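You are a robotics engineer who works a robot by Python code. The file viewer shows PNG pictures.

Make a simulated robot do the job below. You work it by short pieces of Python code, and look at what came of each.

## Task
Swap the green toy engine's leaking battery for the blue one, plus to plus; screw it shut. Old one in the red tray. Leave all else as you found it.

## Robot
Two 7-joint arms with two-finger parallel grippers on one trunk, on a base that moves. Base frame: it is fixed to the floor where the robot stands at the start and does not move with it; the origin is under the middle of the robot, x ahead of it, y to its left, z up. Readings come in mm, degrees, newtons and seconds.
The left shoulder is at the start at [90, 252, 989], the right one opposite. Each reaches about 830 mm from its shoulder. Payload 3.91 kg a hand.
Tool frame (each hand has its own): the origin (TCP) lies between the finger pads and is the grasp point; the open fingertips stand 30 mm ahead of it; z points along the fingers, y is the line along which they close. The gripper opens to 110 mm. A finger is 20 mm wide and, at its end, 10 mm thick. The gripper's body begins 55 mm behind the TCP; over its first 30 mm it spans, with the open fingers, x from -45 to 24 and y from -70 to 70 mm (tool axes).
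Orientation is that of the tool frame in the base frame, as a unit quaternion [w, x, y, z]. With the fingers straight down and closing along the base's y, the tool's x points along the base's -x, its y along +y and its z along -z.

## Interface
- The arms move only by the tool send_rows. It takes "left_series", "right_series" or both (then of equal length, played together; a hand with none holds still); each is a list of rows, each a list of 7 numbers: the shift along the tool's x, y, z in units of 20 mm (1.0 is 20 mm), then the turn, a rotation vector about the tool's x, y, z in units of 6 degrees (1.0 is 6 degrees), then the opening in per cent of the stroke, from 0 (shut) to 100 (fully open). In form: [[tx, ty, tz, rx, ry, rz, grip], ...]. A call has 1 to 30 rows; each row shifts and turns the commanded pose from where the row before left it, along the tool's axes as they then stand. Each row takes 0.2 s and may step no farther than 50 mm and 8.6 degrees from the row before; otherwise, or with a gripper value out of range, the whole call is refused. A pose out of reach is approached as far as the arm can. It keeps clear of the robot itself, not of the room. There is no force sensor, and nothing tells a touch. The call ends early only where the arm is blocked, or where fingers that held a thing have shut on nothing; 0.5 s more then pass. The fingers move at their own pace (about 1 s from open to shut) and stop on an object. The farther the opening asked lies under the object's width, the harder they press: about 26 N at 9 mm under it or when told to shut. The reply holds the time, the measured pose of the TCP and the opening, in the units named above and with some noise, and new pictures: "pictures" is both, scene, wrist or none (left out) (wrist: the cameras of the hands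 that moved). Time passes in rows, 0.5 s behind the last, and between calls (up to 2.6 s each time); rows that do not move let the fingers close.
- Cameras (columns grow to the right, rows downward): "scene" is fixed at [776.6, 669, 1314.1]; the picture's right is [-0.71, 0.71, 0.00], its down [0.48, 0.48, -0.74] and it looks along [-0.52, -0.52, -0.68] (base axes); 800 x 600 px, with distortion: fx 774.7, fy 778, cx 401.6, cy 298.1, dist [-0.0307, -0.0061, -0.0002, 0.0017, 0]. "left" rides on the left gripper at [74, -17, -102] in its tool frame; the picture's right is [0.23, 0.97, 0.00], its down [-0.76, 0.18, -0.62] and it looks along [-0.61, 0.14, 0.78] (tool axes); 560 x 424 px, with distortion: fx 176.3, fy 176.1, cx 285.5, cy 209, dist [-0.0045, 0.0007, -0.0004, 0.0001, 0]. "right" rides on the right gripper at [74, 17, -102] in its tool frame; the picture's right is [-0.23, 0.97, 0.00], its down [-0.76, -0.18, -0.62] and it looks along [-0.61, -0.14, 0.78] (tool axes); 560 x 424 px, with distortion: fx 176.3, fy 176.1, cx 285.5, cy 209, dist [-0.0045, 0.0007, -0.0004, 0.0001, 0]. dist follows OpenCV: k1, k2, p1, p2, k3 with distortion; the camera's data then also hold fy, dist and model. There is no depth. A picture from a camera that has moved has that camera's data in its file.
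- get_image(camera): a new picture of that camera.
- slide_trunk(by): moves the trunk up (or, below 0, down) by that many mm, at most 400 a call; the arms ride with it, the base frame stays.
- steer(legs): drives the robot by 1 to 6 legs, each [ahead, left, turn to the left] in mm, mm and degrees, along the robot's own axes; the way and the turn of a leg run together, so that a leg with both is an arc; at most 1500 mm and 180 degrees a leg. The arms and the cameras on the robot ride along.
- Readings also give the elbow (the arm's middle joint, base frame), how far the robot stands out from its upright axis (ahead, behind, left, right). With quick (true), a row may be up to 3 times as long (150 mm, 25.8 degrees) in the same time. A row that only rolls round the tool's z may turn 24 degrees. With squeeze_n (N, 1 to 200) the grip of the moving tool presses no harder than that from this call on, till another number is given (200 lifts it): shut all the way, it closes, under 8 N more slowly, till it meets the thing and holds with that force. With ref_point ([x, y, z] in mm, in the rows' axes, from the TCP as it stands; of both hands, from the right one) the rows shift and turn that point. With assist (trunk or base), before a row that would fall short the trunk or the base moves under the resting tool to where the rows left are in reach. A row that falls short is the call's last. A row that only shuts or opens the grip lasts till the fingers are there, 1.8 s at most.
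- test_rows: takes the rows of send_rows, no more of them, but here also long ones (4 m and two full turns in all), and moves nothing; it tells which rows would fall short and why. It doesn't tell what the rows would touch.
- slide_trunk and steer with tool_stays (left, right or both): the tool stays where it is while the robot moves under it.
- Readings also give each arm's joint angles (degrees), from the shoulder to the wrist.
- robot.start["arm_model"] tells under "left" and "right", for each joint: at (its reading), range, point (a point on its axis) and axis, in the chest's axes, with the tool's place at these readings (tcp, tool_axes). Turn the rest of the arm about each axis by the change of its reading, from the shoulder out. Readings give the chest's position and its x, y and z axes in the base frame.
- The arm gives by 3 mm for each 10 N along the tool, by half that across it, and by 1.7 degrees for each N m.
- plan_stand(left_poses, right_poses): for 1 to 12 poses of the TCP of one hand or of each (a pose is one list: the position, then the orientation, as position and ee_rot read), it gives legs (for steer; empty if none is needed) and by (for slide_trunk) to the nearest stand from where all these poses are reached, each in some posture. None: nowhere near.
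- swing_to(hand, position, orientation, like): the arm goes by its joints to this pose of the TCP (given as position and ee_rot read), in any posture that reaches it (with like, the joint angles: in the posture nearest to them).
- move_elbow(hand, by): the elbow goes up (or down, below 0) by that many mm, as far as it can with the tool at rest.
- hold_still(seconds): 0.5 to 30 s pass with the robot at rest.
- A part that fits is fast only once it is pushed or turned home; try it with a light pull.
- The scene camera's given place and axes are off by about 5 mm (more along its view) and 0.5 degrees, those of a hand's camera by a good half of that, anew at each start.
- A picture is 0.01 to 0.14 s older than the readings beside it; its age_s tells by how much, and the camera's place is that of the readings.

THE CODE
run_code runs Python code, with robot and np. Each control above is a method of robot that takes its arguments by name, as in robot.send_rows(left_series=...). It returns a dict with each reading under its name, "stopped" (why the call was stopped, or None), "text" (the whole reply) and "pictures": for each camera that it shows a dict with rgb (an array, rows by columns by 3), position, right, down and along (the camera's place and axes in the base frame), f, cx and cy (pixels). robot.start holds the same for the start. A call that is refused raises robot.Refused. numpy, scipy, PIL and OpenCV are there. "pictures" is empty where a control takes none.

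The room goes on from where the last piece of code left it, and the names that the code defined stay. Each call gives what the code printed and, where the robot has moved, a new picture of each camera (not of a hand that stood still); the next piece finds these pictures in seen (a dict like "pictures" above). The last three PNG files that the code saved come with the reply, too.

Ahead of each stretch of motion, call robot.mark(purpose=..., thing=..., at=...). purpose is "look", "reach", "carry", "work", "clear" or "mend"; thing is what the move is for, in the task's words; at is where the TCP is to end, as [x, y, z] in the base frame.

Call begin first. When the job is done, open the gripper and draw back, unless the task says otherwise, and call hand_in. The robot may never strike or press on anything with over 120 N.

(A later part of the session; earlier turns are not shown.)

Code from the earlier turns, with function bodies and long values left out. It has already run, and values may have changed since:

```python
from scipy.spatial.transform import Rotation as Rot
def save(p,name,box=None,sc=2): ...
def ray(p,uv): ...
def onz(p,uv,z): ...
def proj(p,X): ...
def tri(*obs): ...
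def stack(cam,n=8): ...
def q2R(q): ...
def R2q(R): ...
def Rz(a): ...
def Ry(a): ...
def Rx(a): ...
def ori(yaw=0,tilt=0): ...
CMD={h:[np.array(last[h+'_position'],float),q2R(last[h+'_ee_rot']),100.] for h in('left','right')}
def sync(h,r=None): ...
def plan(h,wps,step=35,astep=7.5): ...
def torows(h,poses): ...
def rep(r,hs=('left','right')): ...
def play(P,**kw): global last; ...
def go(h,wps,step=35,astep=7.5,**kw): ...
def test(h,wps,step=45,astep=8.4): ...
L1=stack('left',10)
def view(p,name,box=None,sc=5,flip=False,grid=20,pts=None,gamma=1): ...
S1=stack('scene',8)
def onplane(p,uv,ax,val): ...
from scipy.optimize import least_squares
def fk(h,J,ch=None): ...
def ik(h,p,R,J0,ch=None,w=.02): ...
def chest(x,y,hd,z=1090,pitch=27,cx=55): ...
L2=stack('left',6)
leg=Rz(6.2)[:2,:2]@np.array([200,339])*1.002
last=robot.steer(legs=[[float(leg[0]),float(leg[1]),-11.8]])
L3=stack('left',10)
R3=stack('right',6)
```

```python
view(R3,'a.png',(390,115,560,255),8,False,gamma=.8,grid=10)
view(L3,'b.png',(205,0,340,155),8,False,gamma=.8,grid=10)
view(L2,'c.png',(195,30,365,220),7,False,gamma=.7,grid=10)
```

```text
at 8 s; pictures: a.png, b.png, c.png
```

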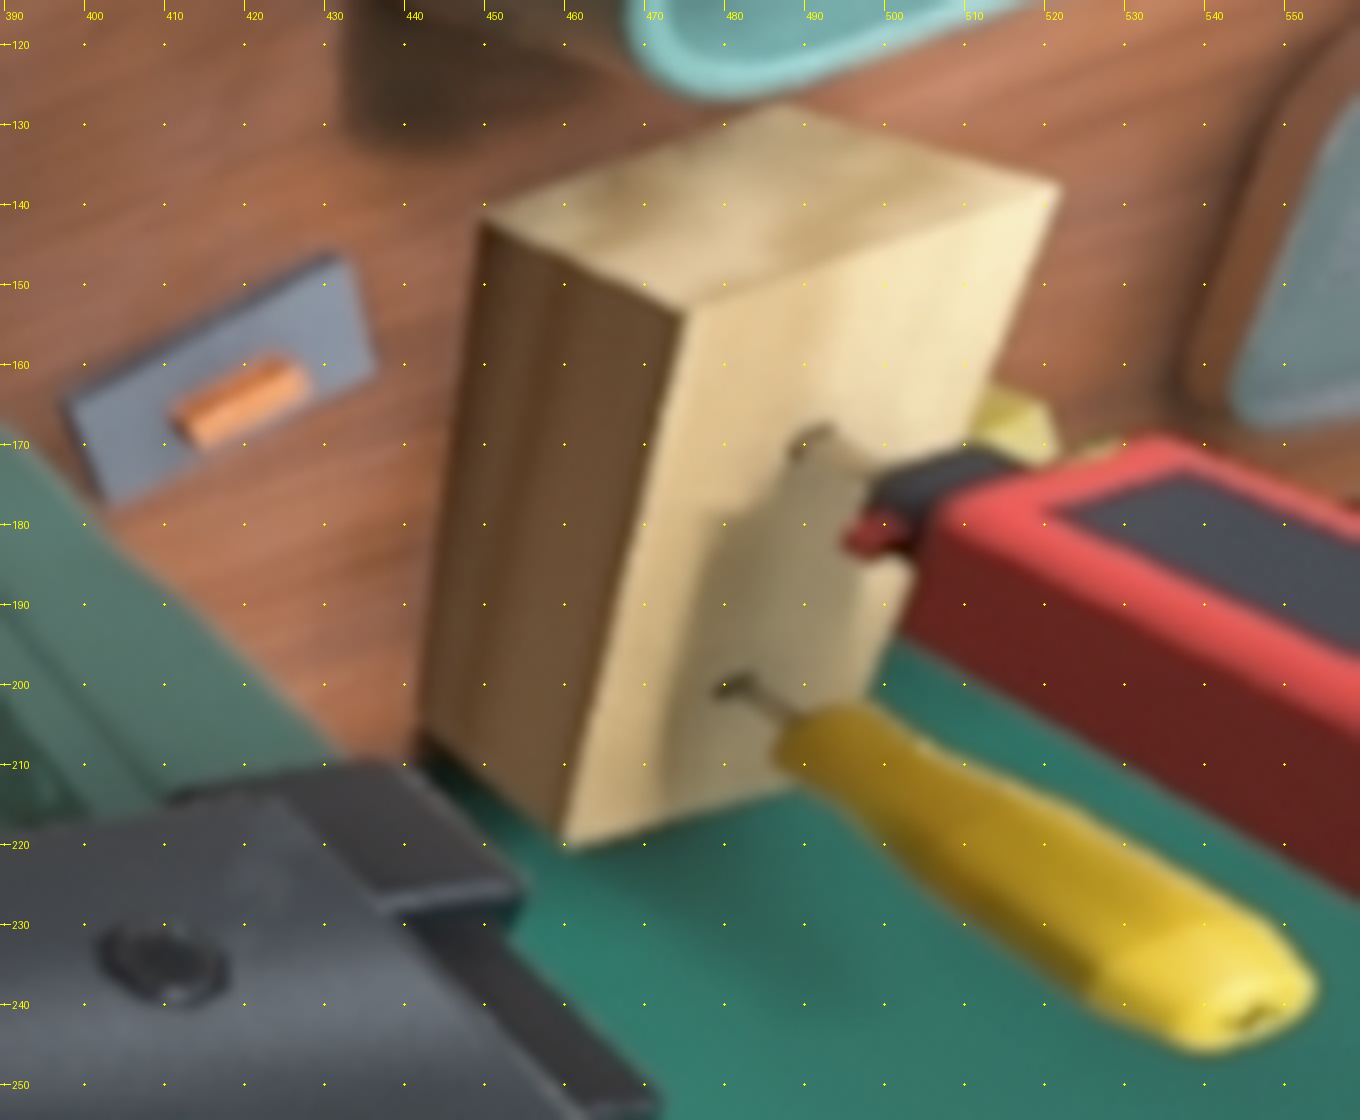

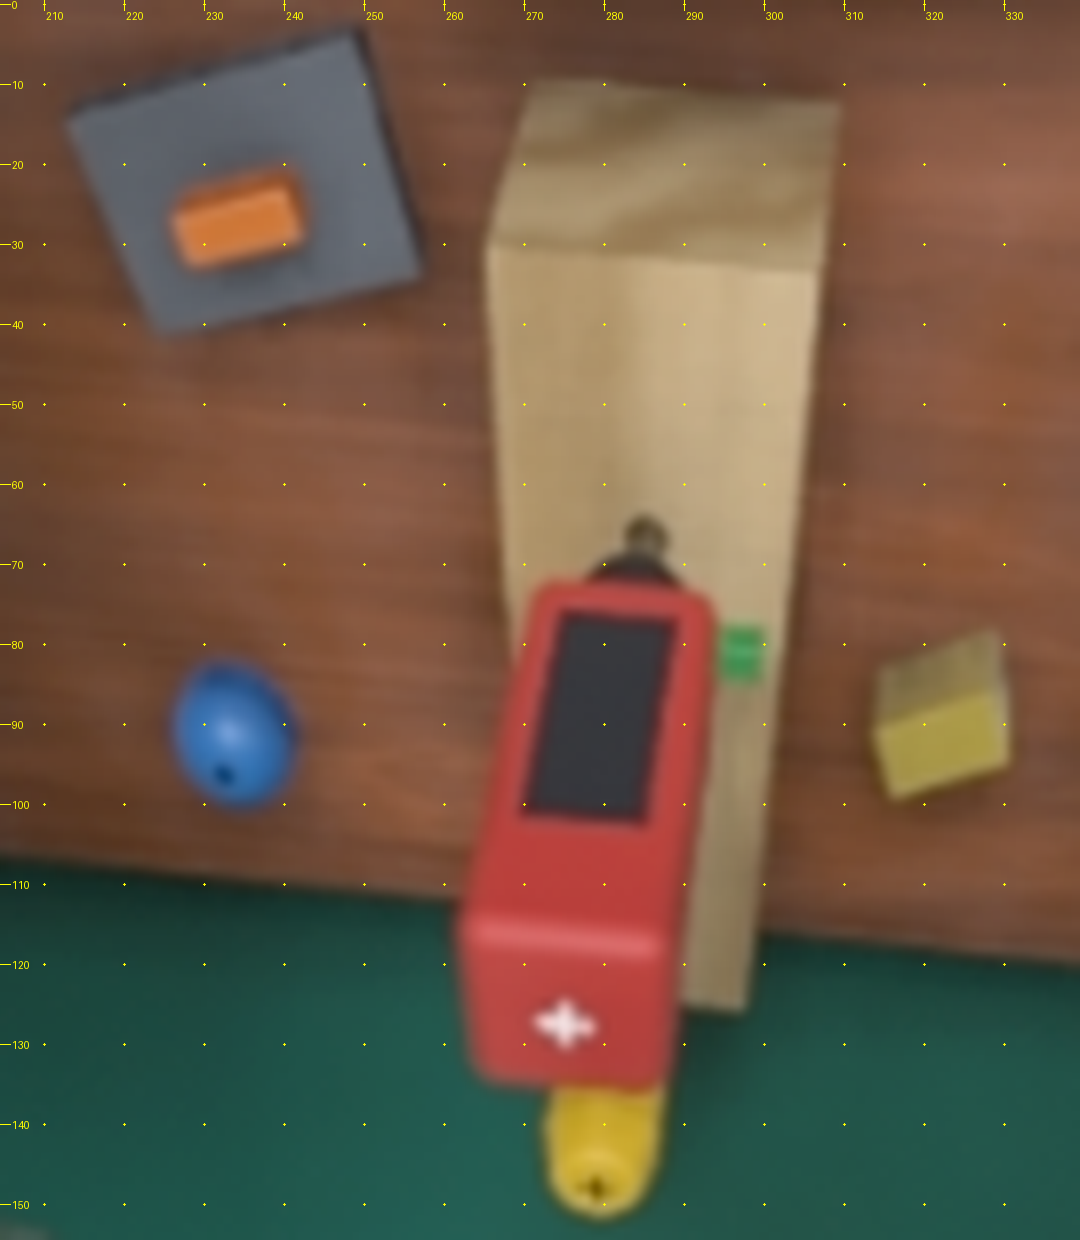

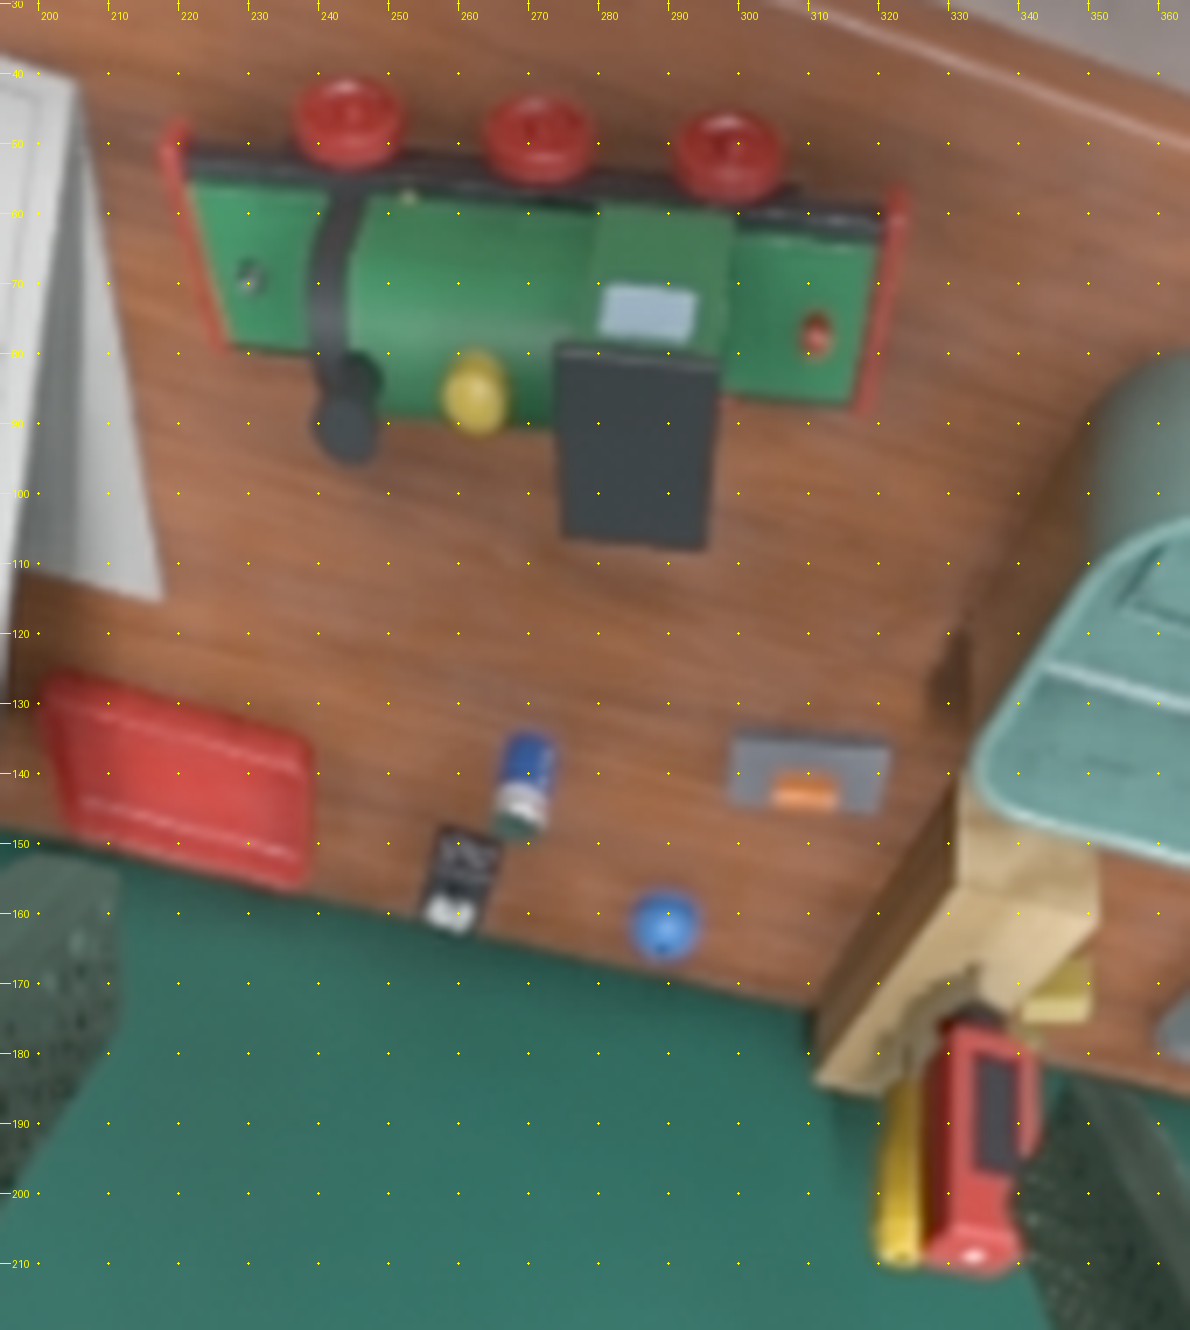

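```python
def Z(box,sc,d): return {k:(box[0]+v[0]/sc-.5,box[1]+v[1]/sc-.5) for k,v in d.items()}
OBS=[]
OBS.append(('scene',S1,Z((180,405),5.5,dict(screw=(254,240),peg=(1181,795),chim=(402,104),r1=(869,175),r2=(1133,323),r3=(882,626),r4=(607,459),d1=(287,124),d2=(1347,765),d3=(1173,1005),d4=(96,310),card=(161,117)))|dict(cardb=(17,558.3))))
OBS.append(('right',R3,Z((255,40),9,dict(screw=(352,918),peg=(1181,338),chim=(562,898),r1=(828,500),r2=(1123,293),r3=(1224,648),r4=(957,819),d1=(233,857),d2=(1200,149),d3=(1272,408),d4=(355,1034),card=(93,902)))|Z((390,115),8,dict(b1=(482,217),b2=(785,102),b3=(1062,186),b4=(686,313),b5=(566,853),yel=(1252,1019),hole=(814,447),f1=(66,406),f2=(347,256),f3=(378,371),f4=(112,511),p1=(1040,510),p2=(1187,469)))))
OBS.append(('left',L1,Z((180,60),9,dict(screw=(349,372),peg=(1151,476),chim=(476,610),r1=(771,525),r2=(1015,546),r3=(998,763),r4=(790,742),d1=(252,250),d2=(1236,351),d3=(1201,533),d4=(328,450),card=(101,97),cardb=(266,724)))|dict(red=(332.7,239.8),b4=(330.2,183),b5=(308.7,206))))
OBS.append(('left',L2,Z((195,30),7,dict(screw=(250,277),peg=(816,343),chim=(344,430),r1=(553,349),r2=(722,364),r3=(707,552),r4=(562,539),d1=(186,181),d2=(881,246),d3=(853,405),d4=(229,343),card=(78,83),cardb=(164,602),red=(974,1255),b4=(958,887),b3=(1100,917),b5=(813,1082),ball=(665,924)))))
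OBS.append(('left',L3,Z((205,0),8,dict(b1=(531,76),b2=(842,102),b3=(820,271),b4=(486,245),yel=(596,1188),red=(565,1024),hole=(646,538),f1=(65,120),f2=(355,33),f3=(423,275),f4=(160,336),p1=(560,609),p2=(679,619),ball=(235,733)))))
def corr(p,x):
    A=np.c_[p['right'],p['down'],p['along']]; U,_,V=np.linalg.svd(A);A=U@V
    q=dict(p); q['position']=p['position']+A@x[:3]; B=A@Rot.from_rotvec(np.radians(x[3:])).as_matrix()
    q['right'],q['down'],q['along']=B.T; return q
def bundle(extra=None,sig=.4,show=True):
    global CAL,PT
    names=sorted({k for _,_,d in OBS for k in d})
    names=[n for n in names if sum(n in d for _,_,d in OBS)>1]
    X0=np.array([tri(*[(p,d[n]) for _,p,d in OBS if n in d])[0] for n in names])
    ci=dict(scene=0,left=1,right=2); pri=np.r_[4,4,7,.4,.4,.4,[2,2,2,.25,.25,.25]*2]
    def f(x,ret=False):
        C={k:x[6*i:6*i+6] for k,i in ci.items()};P=dict(zip(names,x[18:].reshape(-1,3)));r=[x[:18]/pri];out=[]
        for c,p,d in OBS:
            ks=[k for k in d if k in P]
            e=proj(corr(p,C[c]),[P[k] for k in ks])-np.array([d[k] for k in ks]);r.append(e.ravel()/sig);out.append(dict(zip(ks,np.linalg.norm(e,axis=1).round(1).tolist())))
        for g in(['r1','r2','r3','r4'],['d1','d2','d3','d4'],['b3','b4','b5','hole'],['b1','b2','cardb']):
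            z=np.array([P[k][2] for k in g]);r.append((z-z.mean())/(1 if 'cardb' in g else .3))
        if extra: r.append(extra(C,P))
        return (C,P,out) if ret else np.concatenate(r)
    s=least_squares(f,np.r_[np.zeros(18),X0.ravel()],loss='soft_l1',f_scale=2)
    CAL,PT,out=f(s.x,True)
    sd=np.sqrt(np.diag(np.linalg.inv(s.jac.T@s.jac)))
    if show:
        print(CAL);print('sd',sd[:18].round(2))
        for o in out: print({k:v for k,v in o.items() if v>.6})
        for i,k in enumerate(names): print(k,PT[k].round(1),sd[18+3*i:21+3*i].round(1))
bundle()
def C_(p,c): return corr(p,CAL[c])
```

```text
{'scene': array([-4.896,  0.715,  6.705, -0.029,  0.32 ,  0.203]), 'left': array([ 1.   , -0.367,  0.903, -0.627,  0.544,  0.019]), 'right': array([-0.84 ,  0.825, -0.95 , -0.336,  0.135,  0.25 ])}
sd [2.35 2.67 2.73 0.24 0.22 0.15 1.56 1.54 1.53 0.15 0.11 0.11 1.43 1.56 1.5  0.19 0.14 0.13]
{}
{'d1': 1.0, 'd4': 0.8, 'hole': 0.7, 'f1': 0.7}
{'peg': 0.8, 'd4': 0.7, 'card': 0.7}
{'d2': 0.7}
{}
b1 [753.5 582.4 723.4] [1.7 1.8 2.1]
b2 [754.  652.8 723.1] [1.7 1.8 2.1]
b3 [753.6 652.6 792.2] [1.6 1.7 1.9]
b4 [753.8 581.9 792. ] [1.6 1.7 1.9]
b5 [946.5 581.4 792.2] [2.5 1.9 1.9]
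ball [908.5 474.8 731.2] [2.6 2.1 3.5]
card [579.8 214.3 726.5] [1.9 1.8 2.1]
cardb [772.1 212.3 723.8] [2.2 1.8 2.1]
chim [588.6 314.  827.5] [1.7 1.5 1.7]
d1 [577.3 255.  760.1] [1.8 1.6 1.9]
d2 [539.9 454.8 760.2] [1.7 1.6 1.9]
d3 [583.2 463.  760.5] [1.8 1.6 1.9]
d4 [620.9 263.7 760.5] [1.9 1.6 1.9]
f1 [764.  472.6 728.2] [1.7 1.8 2.3]
f2 [746.1 544.9 730.2] [1.7 1.8 2.2]
f3 [786.6 554.5 731.2] [1.7 1.8 2.3]
f4 [803.6 482.8 730.4] [1.7 1.8 2.3]
hole [806.5 616.9 792.2] [1.6 1.7 1.9]
p1 [784.8 605.3 854.7] [1.6 1.7 1.9]
p2 [785.5 630.4 854.2] [1.6 1.7 2. ]
peg [563.8 445.3 769.9] [1.7 1.6 1.9]
r1 [549.7 370.2 827. ] [1.7 1.5 1.7]
r2 [541.3 414.3 827. ] [1.7 1.6 1.7]
r3 [596.4 424.5 827. ] [1.7 1.5 1.7]
r4 [605.3 380.1 827. ] [1.7 1.5 1.7]
red [805.3 617.6 948.7] [2.  1.6 2.2]
screw [596.5 272.9 764.1] [1.8 1.6 1.9]
yel [888.7 618.2 918.1] [1.8 1.7 2. ]
at 8 s; pictures: none, as the robot has not moved
```

```python
L3c,R3c,L1c,L2c,Sc=C_(L3,'left'),C_(R3,'right'),C_(L1,'left'),C_(L2,'left'),C_(S1,'scene')
print('pad top',[onplane(L3c,uv,0,785) for uv in[(269.5,101.4),(285.4,102.6)]],'body',[onplane(L3c,uv,0,787) for uv in[(270.5,72),(294,74),(261.5,116),(289,118)]])
print('top',[onz(L3c,uv,946) for uv in[(261.5,116),(289,118),(263.5,134.5),(288,136)]])
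print('green',[onplane(L3c,uv,0,803) for uv in[(294.2,80.5),(299.8,81)]],'red end',onplane(R3c,(497.5,182),0,806))
print('batt top',tri((L3c,(173.3,53.2)),(L1c,(263.5,173)),(L2c,(268.5,147.5))))
J0=np.array(last['left_joint angles'])
J1,e,el=ik('left',np.array([806,617,1010.]),ori(-90),np.array([110,60,-70,90,90,-100,-45.]));print(J1,e,el)
for t in np.linspace(0,1,9):
    p,R,pts=fk('left',J0+(J1-J0)*t);print(p.round(0),R[:,2].round(2),pts[3].round(0),pts[5].round(0))
e1=(PT['d2']+PT['d3']-PT['d1']-PT['d4']);e1[2]=0;e1/=np.linalg.norm(e1);e2=np.array([e1[1],-e1[0],0]);ez=np.array([0,0,1.]);EY=np.degrees(np.arctan2(e2[1],e2[0]));print(e1,EY)
O=PT['screw']*[1,1,0]
def E(a,b,z): return O+a*e1+b*e2+z*ez
def toE(X): X=np.array(X)-O; return np.array([X@e1,X@e2,X[2]]).round(1)
def onE(p,uv,b):
    o,d=ray(p,uv);return toE(o+d*(b-(o-O)@e2)/(d@e2))
for k in['chim','r1','r2','r3','r4','d1','d2','d3','d4','peg']: print(k,toE(PT[k]))
print('dome',toE(tri((Sc,(289.8,459)),(R3c,(334.5,122)),(L1c,(253.5,122.5)))[0]))
print('hubs',[toE(onz(Sc,uv,723+16)) for uv in[(231,511),(281,545),(336,582)]],'crust',onE(Sc,(253,502.5),25),'cab bot',onE(Sc,(343.5,563),27),onE(Sc,(305,539),27),'chim base',onE(Sc,(256,443),0))
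for tl in(45,60,75):
    print(tl,ik('right',E(129,-22,820),ori(EY,tl),np.array(last['right_joint angles'])))
for yw in(-90,-45,0):
    print(yw,ik('left',E(0,0,925),ori(yw),J1))
```

```text
pad top [array([785. , 605.6, 917. ]), array([785. , 630.7, 916.6])] body [array([787. , 596.5, 842.8]), array([787. , 637.4, 843. ]), array([787. , 597.6, 946.9]), array([787. , 639.4, 945.9])]
top [array([787.809, 597.321, 946.   ]), array([786.933, 639.424, 946.   ]), array([825.183, 596.403, 946.   ]), array([823.357, 638.758, 946.   ])]
green [array([803. , 637.9, 834.7]), array([803. , 648.2, 834.7])] red end [806.  599.2 829. ]
batt top (array([810.4, 382.9, 769.9]), [0.5, 1.4, 1.3])
[ 120.   56.  -69.   88.   89. -111.  -47.] 0.0 [ 574.  790. 1092.]
[ 705.  648. 1118.] [ 0.49 -0.1  -0.86] [ 384.  869. 1229.] [ 612.  667. 1282.]
[ 712.  698. 1103.] [ 0.47 -0.12 -0.88] [ 377.  888. 1186.] [ 623.  720. 1269.]
[ 718.  729. 1076.] [ 0.42 -0.16 -0.89] [ 383.  898. 1143.] [ 639.  759. 1246.]
[ 729.  738. 1045.] [ 0.35 -0.21 -0.91] [ 402.  899. 1105.] [ 662.  778. 1218.]
[ 743.  729. 1016.] [ 0.26 -0.25 -0.93] [ 431.  890. 1075.] [ 692.  776. 1193.]
[759. 707. 995.] [ 0.17 -0.26 -0.95] [ 467.  874. 1057.] [ 726.  756. 1176.]
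[775. 676. 986.] [ 0.09 -0.22 -0.97] [ 506.  851. 1054.] [ 759.  718. 1170.]
[790. 644. 989.] [ 0.02 -0.13 -0.99] [ 543.  822. 1065.] [ 787.  670. 1177.]
[ 803.  616. 1006.] [-0.01  0.01 -1.  ] [ 574.  790. 1090.] [ 806.  615. 1196.]
[-0.185  0.983  0.   ] 10.649713796317295
chim [ 41.8  -0.2 827.5]
r1 [104.2 -28.  827. ]
r2 [149.2 -28.1 827. ]
r3 [149.  28. 827.]
r4 [103.7  28.5 827. ]
d1 [-14.1 -22.2 760.1]
d2 [189.2 -21.9 760.2]
d3 [189.3  22.1 760.5]
d4 [-13.5  22.3 760.5]
peg [175.4  -0.3 769.9]
dome [ 77.5   0.1 809.7]
hubs [array([ 32.4,  33.5, 739. ]), array([ 87.6,  33.9, 739. ]), array([143.8,  34.2, 739. ])] crust [ 52.9  25.  758.8] cab bot [147.1  27.  761. ] [109.2  27.  759.3] chim base [ 41.3   0.  802.3]
45 (array([ 112.,   -9., -110.,  120.,   31.,  -96.,  112.]), 0.0, array([ 546.,   98., 1021.]))
60 (array([ 115.,  -15., -120.,  120.,   18., -102.,  123.]), 0.0, array([ 546.,  128., 1036.]))
75 (array([ 114.,  -20., -129.,  118.,    6., -111.,  129.]), 0.0, array([ 539.,  156., 1026.]))
-90 (array([ 113.,   15.,  -76.,  111.,   87., -104.,   16.]), 0.0, array([ 649.,  568., 1043.]))
-45 (array([ 112.,   15.,  -75.,  111.,   86., -105.,   61.]), 0.0, array([ 649.,  567., 1038.]))
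0 (array([ 110.,   14.,  -73.,  111.,   85., -106.,  106.]), 0.0, array([ 647.,  565., 1030.]))
at 8 s; pictures: none, as the robot has not moved
```

```python
J1,e,el=ik('left',np.array([805,619,1030.]),ori(-90),np.array([115,58,-78,90,90,-100,-45.]));print(J1,e,el)
robot.mark(purpose='reach',thing='cordless screwdriver',at=[806,617,920])
last=robot.swing_to(hand='left',position=[805,619,1030],orientation=R2q(ori(-90)),like=J1.tolist());print(last['text'])
CMD['left']=[np.array([805,619,1030.]),ori(-90),100.]
L4=stack('left',10)
view(C_(L4,'left'),'a.png',(100,0,460,260),4,False,gamma=.7,pts=list(PT.values()))
RG=ori(EY,50);PG=E(126.5,-17,833.5)
test('right',[(PG-60*RG[:,2],RG,55),(PG,RG,51)])
```

```text
[ 126.   56.  -74.   86.   92. -111.  -48.] 0.0 [ 572.  790. 1111.]
t: 11.4
left_position: [805.7, 619.3, 1030.4]
left_ee_rot: [-0.002, 0.708, 0.707, 0.001]
left_gripper_width: 110.0
left_joint angles: [127.5, 56.1, -75.9, 86.1, 92.5, -110.0, -47.8]
left_elbow: [570.3, 788.9, 1115.8]
right_position: [554.8, 273.0, 1012.1]
right_ee_rot: [-0.001, 0.099, 0.995, -0.001]
right_gripper_width: 110.1
right_joint angles: [116.8, 8.7, -64.6, 112.9, 96.2, -114.4, 104.6]
right_elbow: [538.7, -6.3, 1073.3]
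trunk travel left (down, up): [-348.0, 166.0]
robot x, y, heading: [197.6, 343.7, -11.3]
stands out: [615.0, 307.0, 583.0, 347.0]
chest position: [251.1, 332.1, 1092.8]
chest axes: [[0.8412, -0.1688, -0.5136], [0.1968, 0.9805, 0.0001], [0.5036, -0.1011, 0.858]]
right hand would fall short: row 5, 6, 7 (row 5: the arm would meet the robot's body; short by 15.0 mm and 5.0 degrees; another posture of the arm reaches the last pose; with assist the robot looks for a place from which the rows are in reach)
at 11 s; pictures: scene, left, a.png
```

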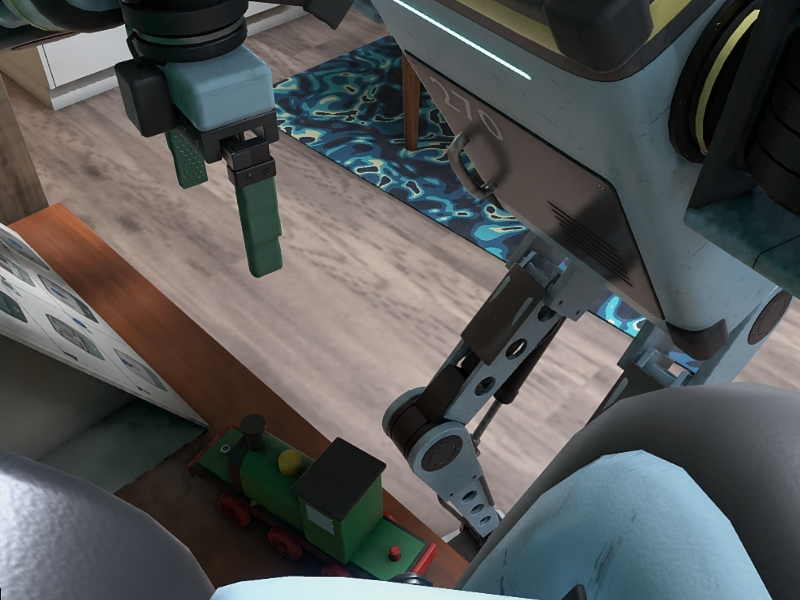

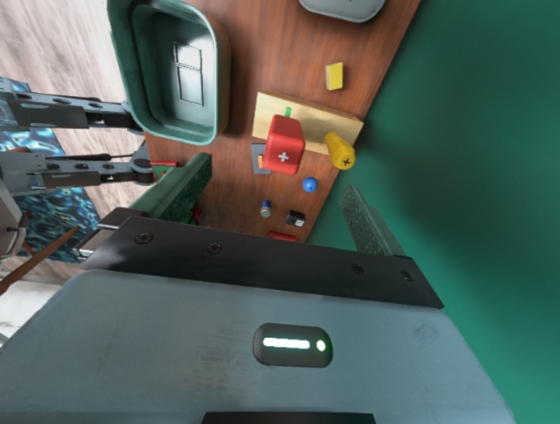

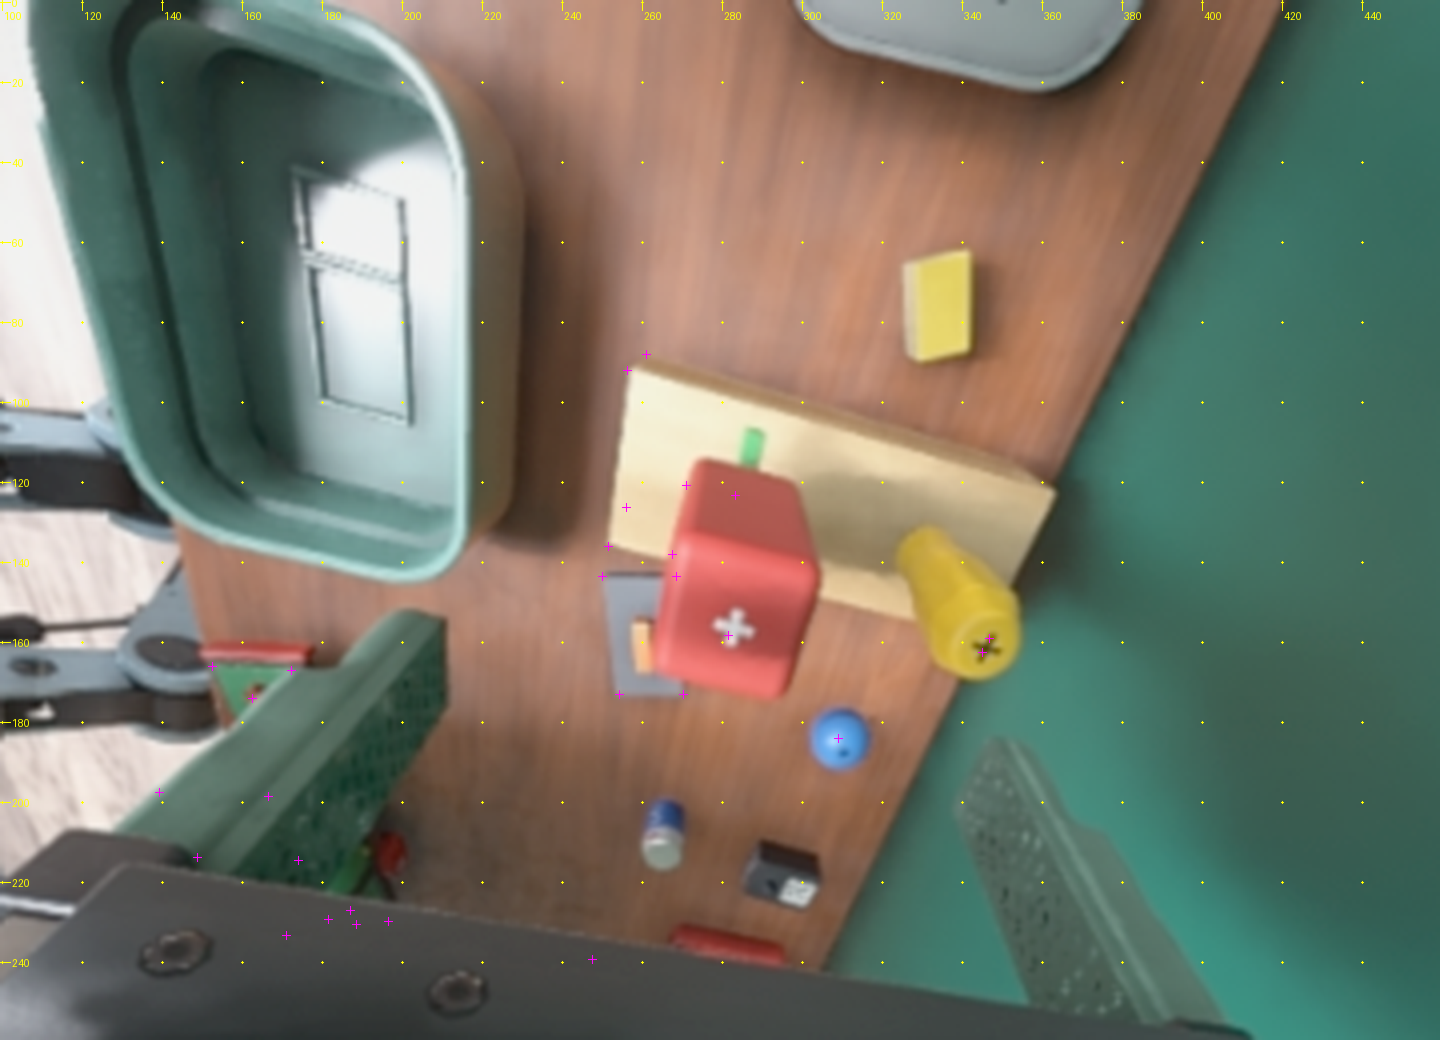

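```python
OBS.append(('left',L4,Z((100,0),4,dict(red=(734,627),yel=(987,648),b3=(629,368),b4=(608,545),f2=(602,575),f1=(618,696),ball=(839,739),d2=(211,665),bat=(662,850)))))
OBS[2][2]['bat']=(263.5,173);OBS[3][2]['bat']=(268.5,147.5);OBS[4][2]['bat']=(173.3,53.2)
bundle()
def toolcam(h):
    s=-1 if h=='right' else 1
    p=dict(L4 if h=='left' else R3); Rm=q2R(last[h+'_ee_rot'])
    p['position']=np.array([74,-17*s,-102.])
    for k in('right','down','along'): p[k]=Rm.T@p[k]
    return p
TC={h:toolcam(h) for h in('left','right')}
print({h:[TC[h][k] for k in('right','down','along')] for h in TC}, q2R(last['left_ee_rot']).T@(L4['position']-last['left_position']), q2R(last['right_ee_rot']).T@(R3['position']-last['right_position']))
tips=[[x,y,30] for x in(-10,10) for y in(-55,55,-65,65)]
view(C_(TC['left'],'left'),'a.png',(170,100,400,220),6.5,False,gamma=.7,pts=tips,grid=10)
view(C_(TC['right'],'right'),'b.png',(170,100,400,220),6.5,False,gamma=.7,pts=tips,grid=10)
for tl in(35,40,45,50):
    RG=ori(EY,tl);print(tl,end=' ');test('right',[(PG+[0,0,45],RG,55),(PG,RG,51)])
```

```text
{'scene': array([-4.933,  0.973,  6.131, -0.018,  0.347,  0.216]), 'left': array([ 1.765,  0.816,  1.556, -0.527,  0.517, -0.008]), 'right': array([ 0.047,  1.14 , -1.066, -0.289,  0.082,  0.291])}
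sd [2.12 2.66 1.96 0.23 0.2  0.14 0.95 1.15 1.05 0.1  0.1  0.08 0.92 1.2  1.34 0.17 0.12 0.1 ]
{}
{'d1': 1.0, 'd4': 0.7, 'hole': 0.7, 'f1': 0.9}
{'peg': 0.8, 'd4': 0.8, 'card': 0.7}
{'d2': 0.8}
{}
{'bat': 0.8}
b1 [753.9 582.8 723.6] [0.8 0.8 1.9]
b2 [754.5 653.3 723.2] [0.8 0.8 1.9]
b3 [754.4 653.1 792.1] [0.6 0.6 1.6]
b4 [754.4 582.4 792. ] [0.6 0.6 1.6]
b5 [946.8 581.7 792.1] [1.8 1.1 1.7]
ball [909.  474.8 731.2] [1.3 1.1 2.6]
bat [810.5 383.9 769.8] [0.9 1.  2. ]
card [580.  214.9 727. ] [0.9 0.8 1.9]
cardb [772.2 212.8 724.1] [1.2 0.9 1.9]
chim [588.8 314.7 828.1] [0.8 0.6 1.6]
d1 [577.5 255.6 760.6] [0.8 0.7 1.6]
d2 [540.2 455.4 760.7] [0.7 0.6 1.6]
d3 [583.4 463.6 761. ] [0.7 0.6 1.6]
d4 [621.  264.4 761. ] [0.9 0.7 1.6]
f1 [764.1 472.7 729.3] [0.8 0.7 2. ]
f2 [746.4 545.2 730.5] [0.7 0.7 1.9]
f3 [787.  554.9 731.3] [1.  0.8 2.1]
f4 [804.  483.2 730.5] [1.1 0.8 2.1]
hole [807.1 617.4 792.2] [0.9 0.7 1.6]
p1 [785.6 605.8 854.7] [0.9 0.7 1.7]
p2 [786.3 630.9 854.1] [0.9 0.8 1.7]
peg [564.1 445.8 770.4] [0.7 0.6 1.6]
r1 [550.  370.8 827.5] [0.7 0.6 1.5]
r2 [541.6 415.  827.5] [0.7 0.6 1.5]
r3 [596.7 425.1 827.4] [0.7 0.6 1.5]
r4 [605.5 380.7 827.4] [0.7 0.6 1.5]
red [807.  618.7 947.8] [0.7 0.6 1.6]
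screw [596.6 273.6 764.6] [0.8 0.7 1.7]
yel [890.3 619.  917.7] [0.8 0.6 1.7]
{'left': [array([0.226, 0.974, 0.002]), array([-0.762,  0.178, -0.623]), array([-0.607,  0.14 ,  0.782])], 'right': [array([-0.227,  0.974, -0.004]), array([-0.761, -0.18 , -0.624]), array([-0.608, -0.139,  0.782])]} [  75.013  -16.551 -102.66 ] [  73.549   17.669 -102.907]
35 every row is in reach
40 every row is in reach
45 every row is in reach
50 every row is in reach
at 11 s; pictures: scene, a.png, b.png
```

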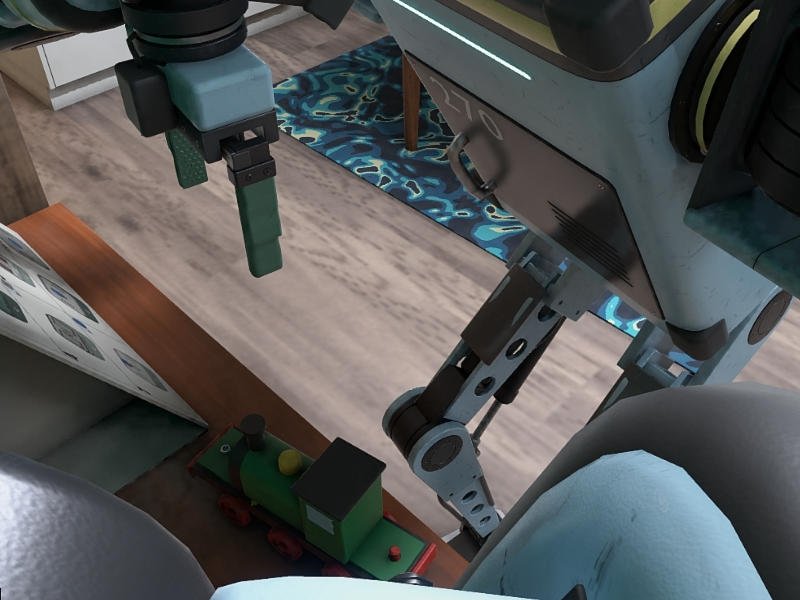

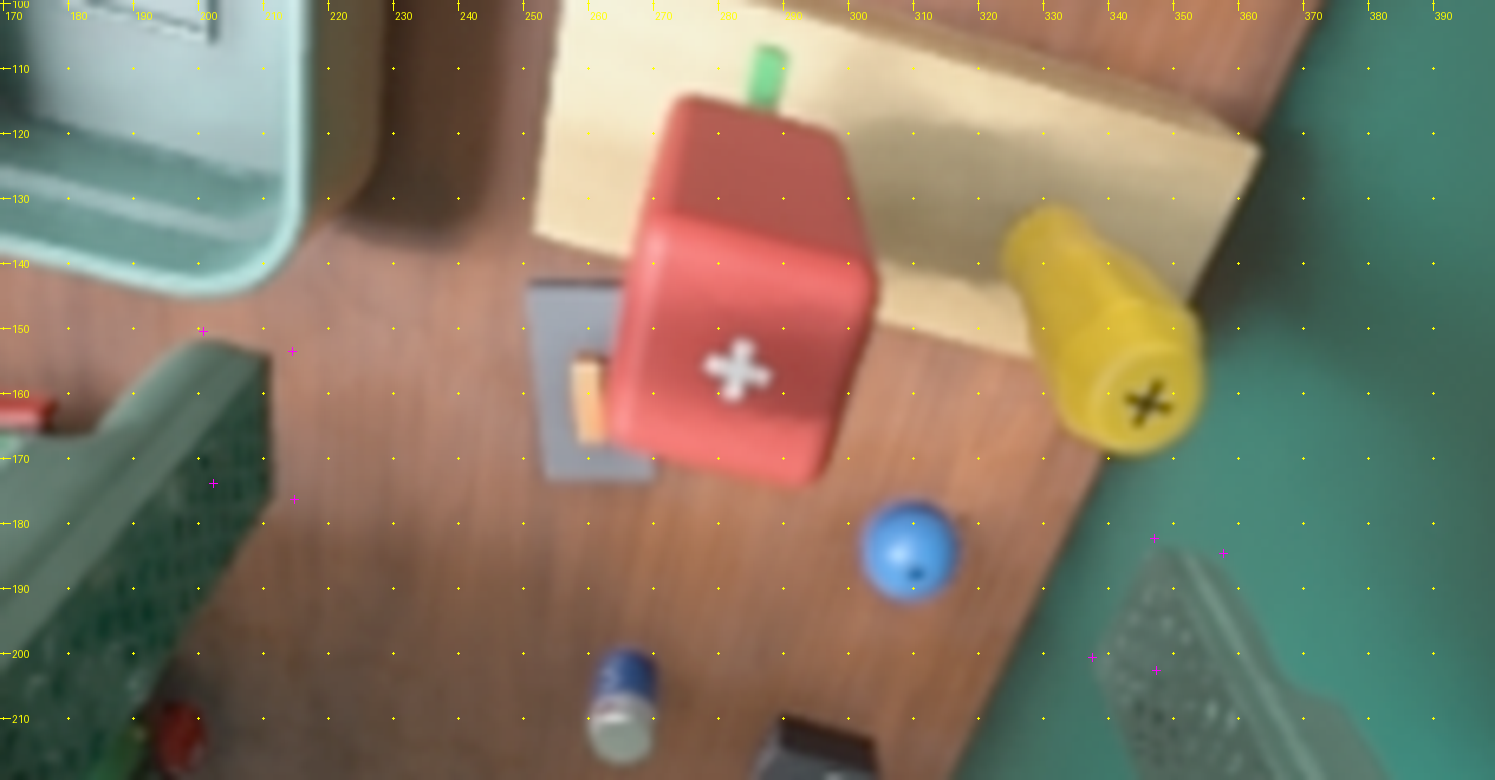

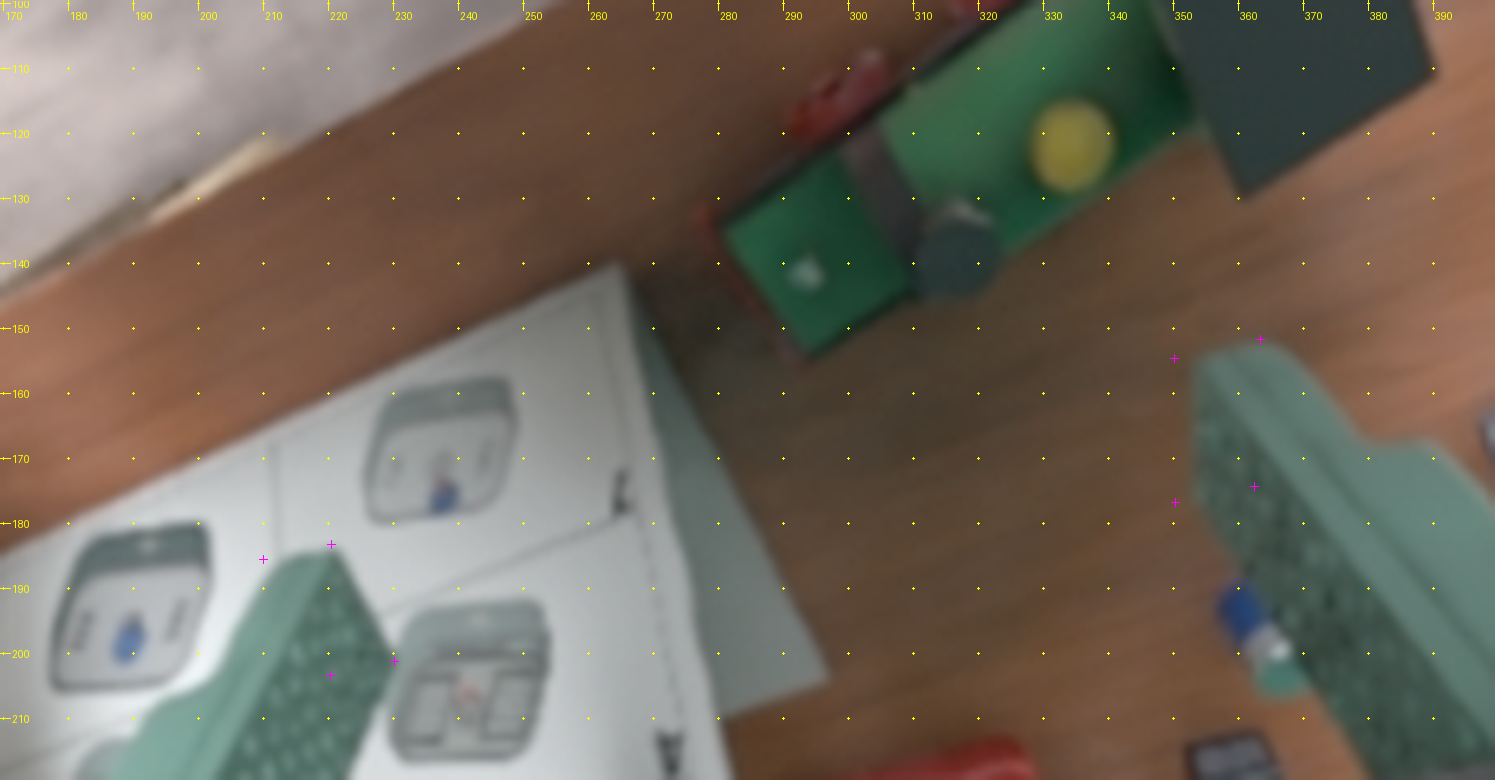

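```python
O=PT['screw']*[1,1,0]; Sc=C_(S1,'scene')
RG=ori(EY,50);PG=E(126.5,-17,834)
DRV=np.array([807,618.3,911.]);RD=ori(-90)
sync('right')
robot.mark(purpose='reach',thing='cordless screwdriver (left), engine cab (right)',at=DRV.tolist())
pl=plan('left',[([807,618.3,985],RD,62,23),(DRV,RD,56,19)])
pr=plan('right',[(PG+[0,0,45],RG,53)],step=30,astep=7)
r=play({'left':pl,'right':pr})
L5=stack('left',6);R5=stack('right',8);S5=stack('scene',6)
view(C_(L5,'left'),'a.png',(150,40,430,260),5,False,gamma=.7,pts=[PT['hole'],PT['red'],PT['b3']])
view(C_(R5,'right'),'b.png',(100,20,420,260),4.5,True,gamma=.7,pts=list(PT.values()))
def tipsW(h,w=None,z=30):
    w=(w or last[h+'_gripper_width'])/2; return [np.array(last[h+'_position'])+q2R(last[h+'_ee_rot'])@np.array([x,y,z]) for x in(-10,10) for y in(-w,w,-w-10,w+10)]
view(C_(S5,'scene'),'c.png',(180,300,500,600),4,False,gamma=.7,pts=tipsW('right'))
```

```text
t 13.6 stopped None
left [806.3, 618.7, 910.7] err [-0.7  0.4 -0.3] [ 0.1 -0.1 -0. ] w 63.0 J [115.0, 59.2, -79.0, 91.1, 87.0, -96.0, -47.4] elb [562.4, 804.3, 1069.1]
right [556.1, 395.7, 879.1] err [-0.5  1.   0.1] [-0.1 -0.1 -0.1] w 58.1 J [123.6, -10.8, -107.0, 123.6, 37.3, -96.3, 117.1] elb [553.2, 111.0, 1089.1]
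at 14 s; pictures: scene, right, left, a.png, b.png, c.png
```

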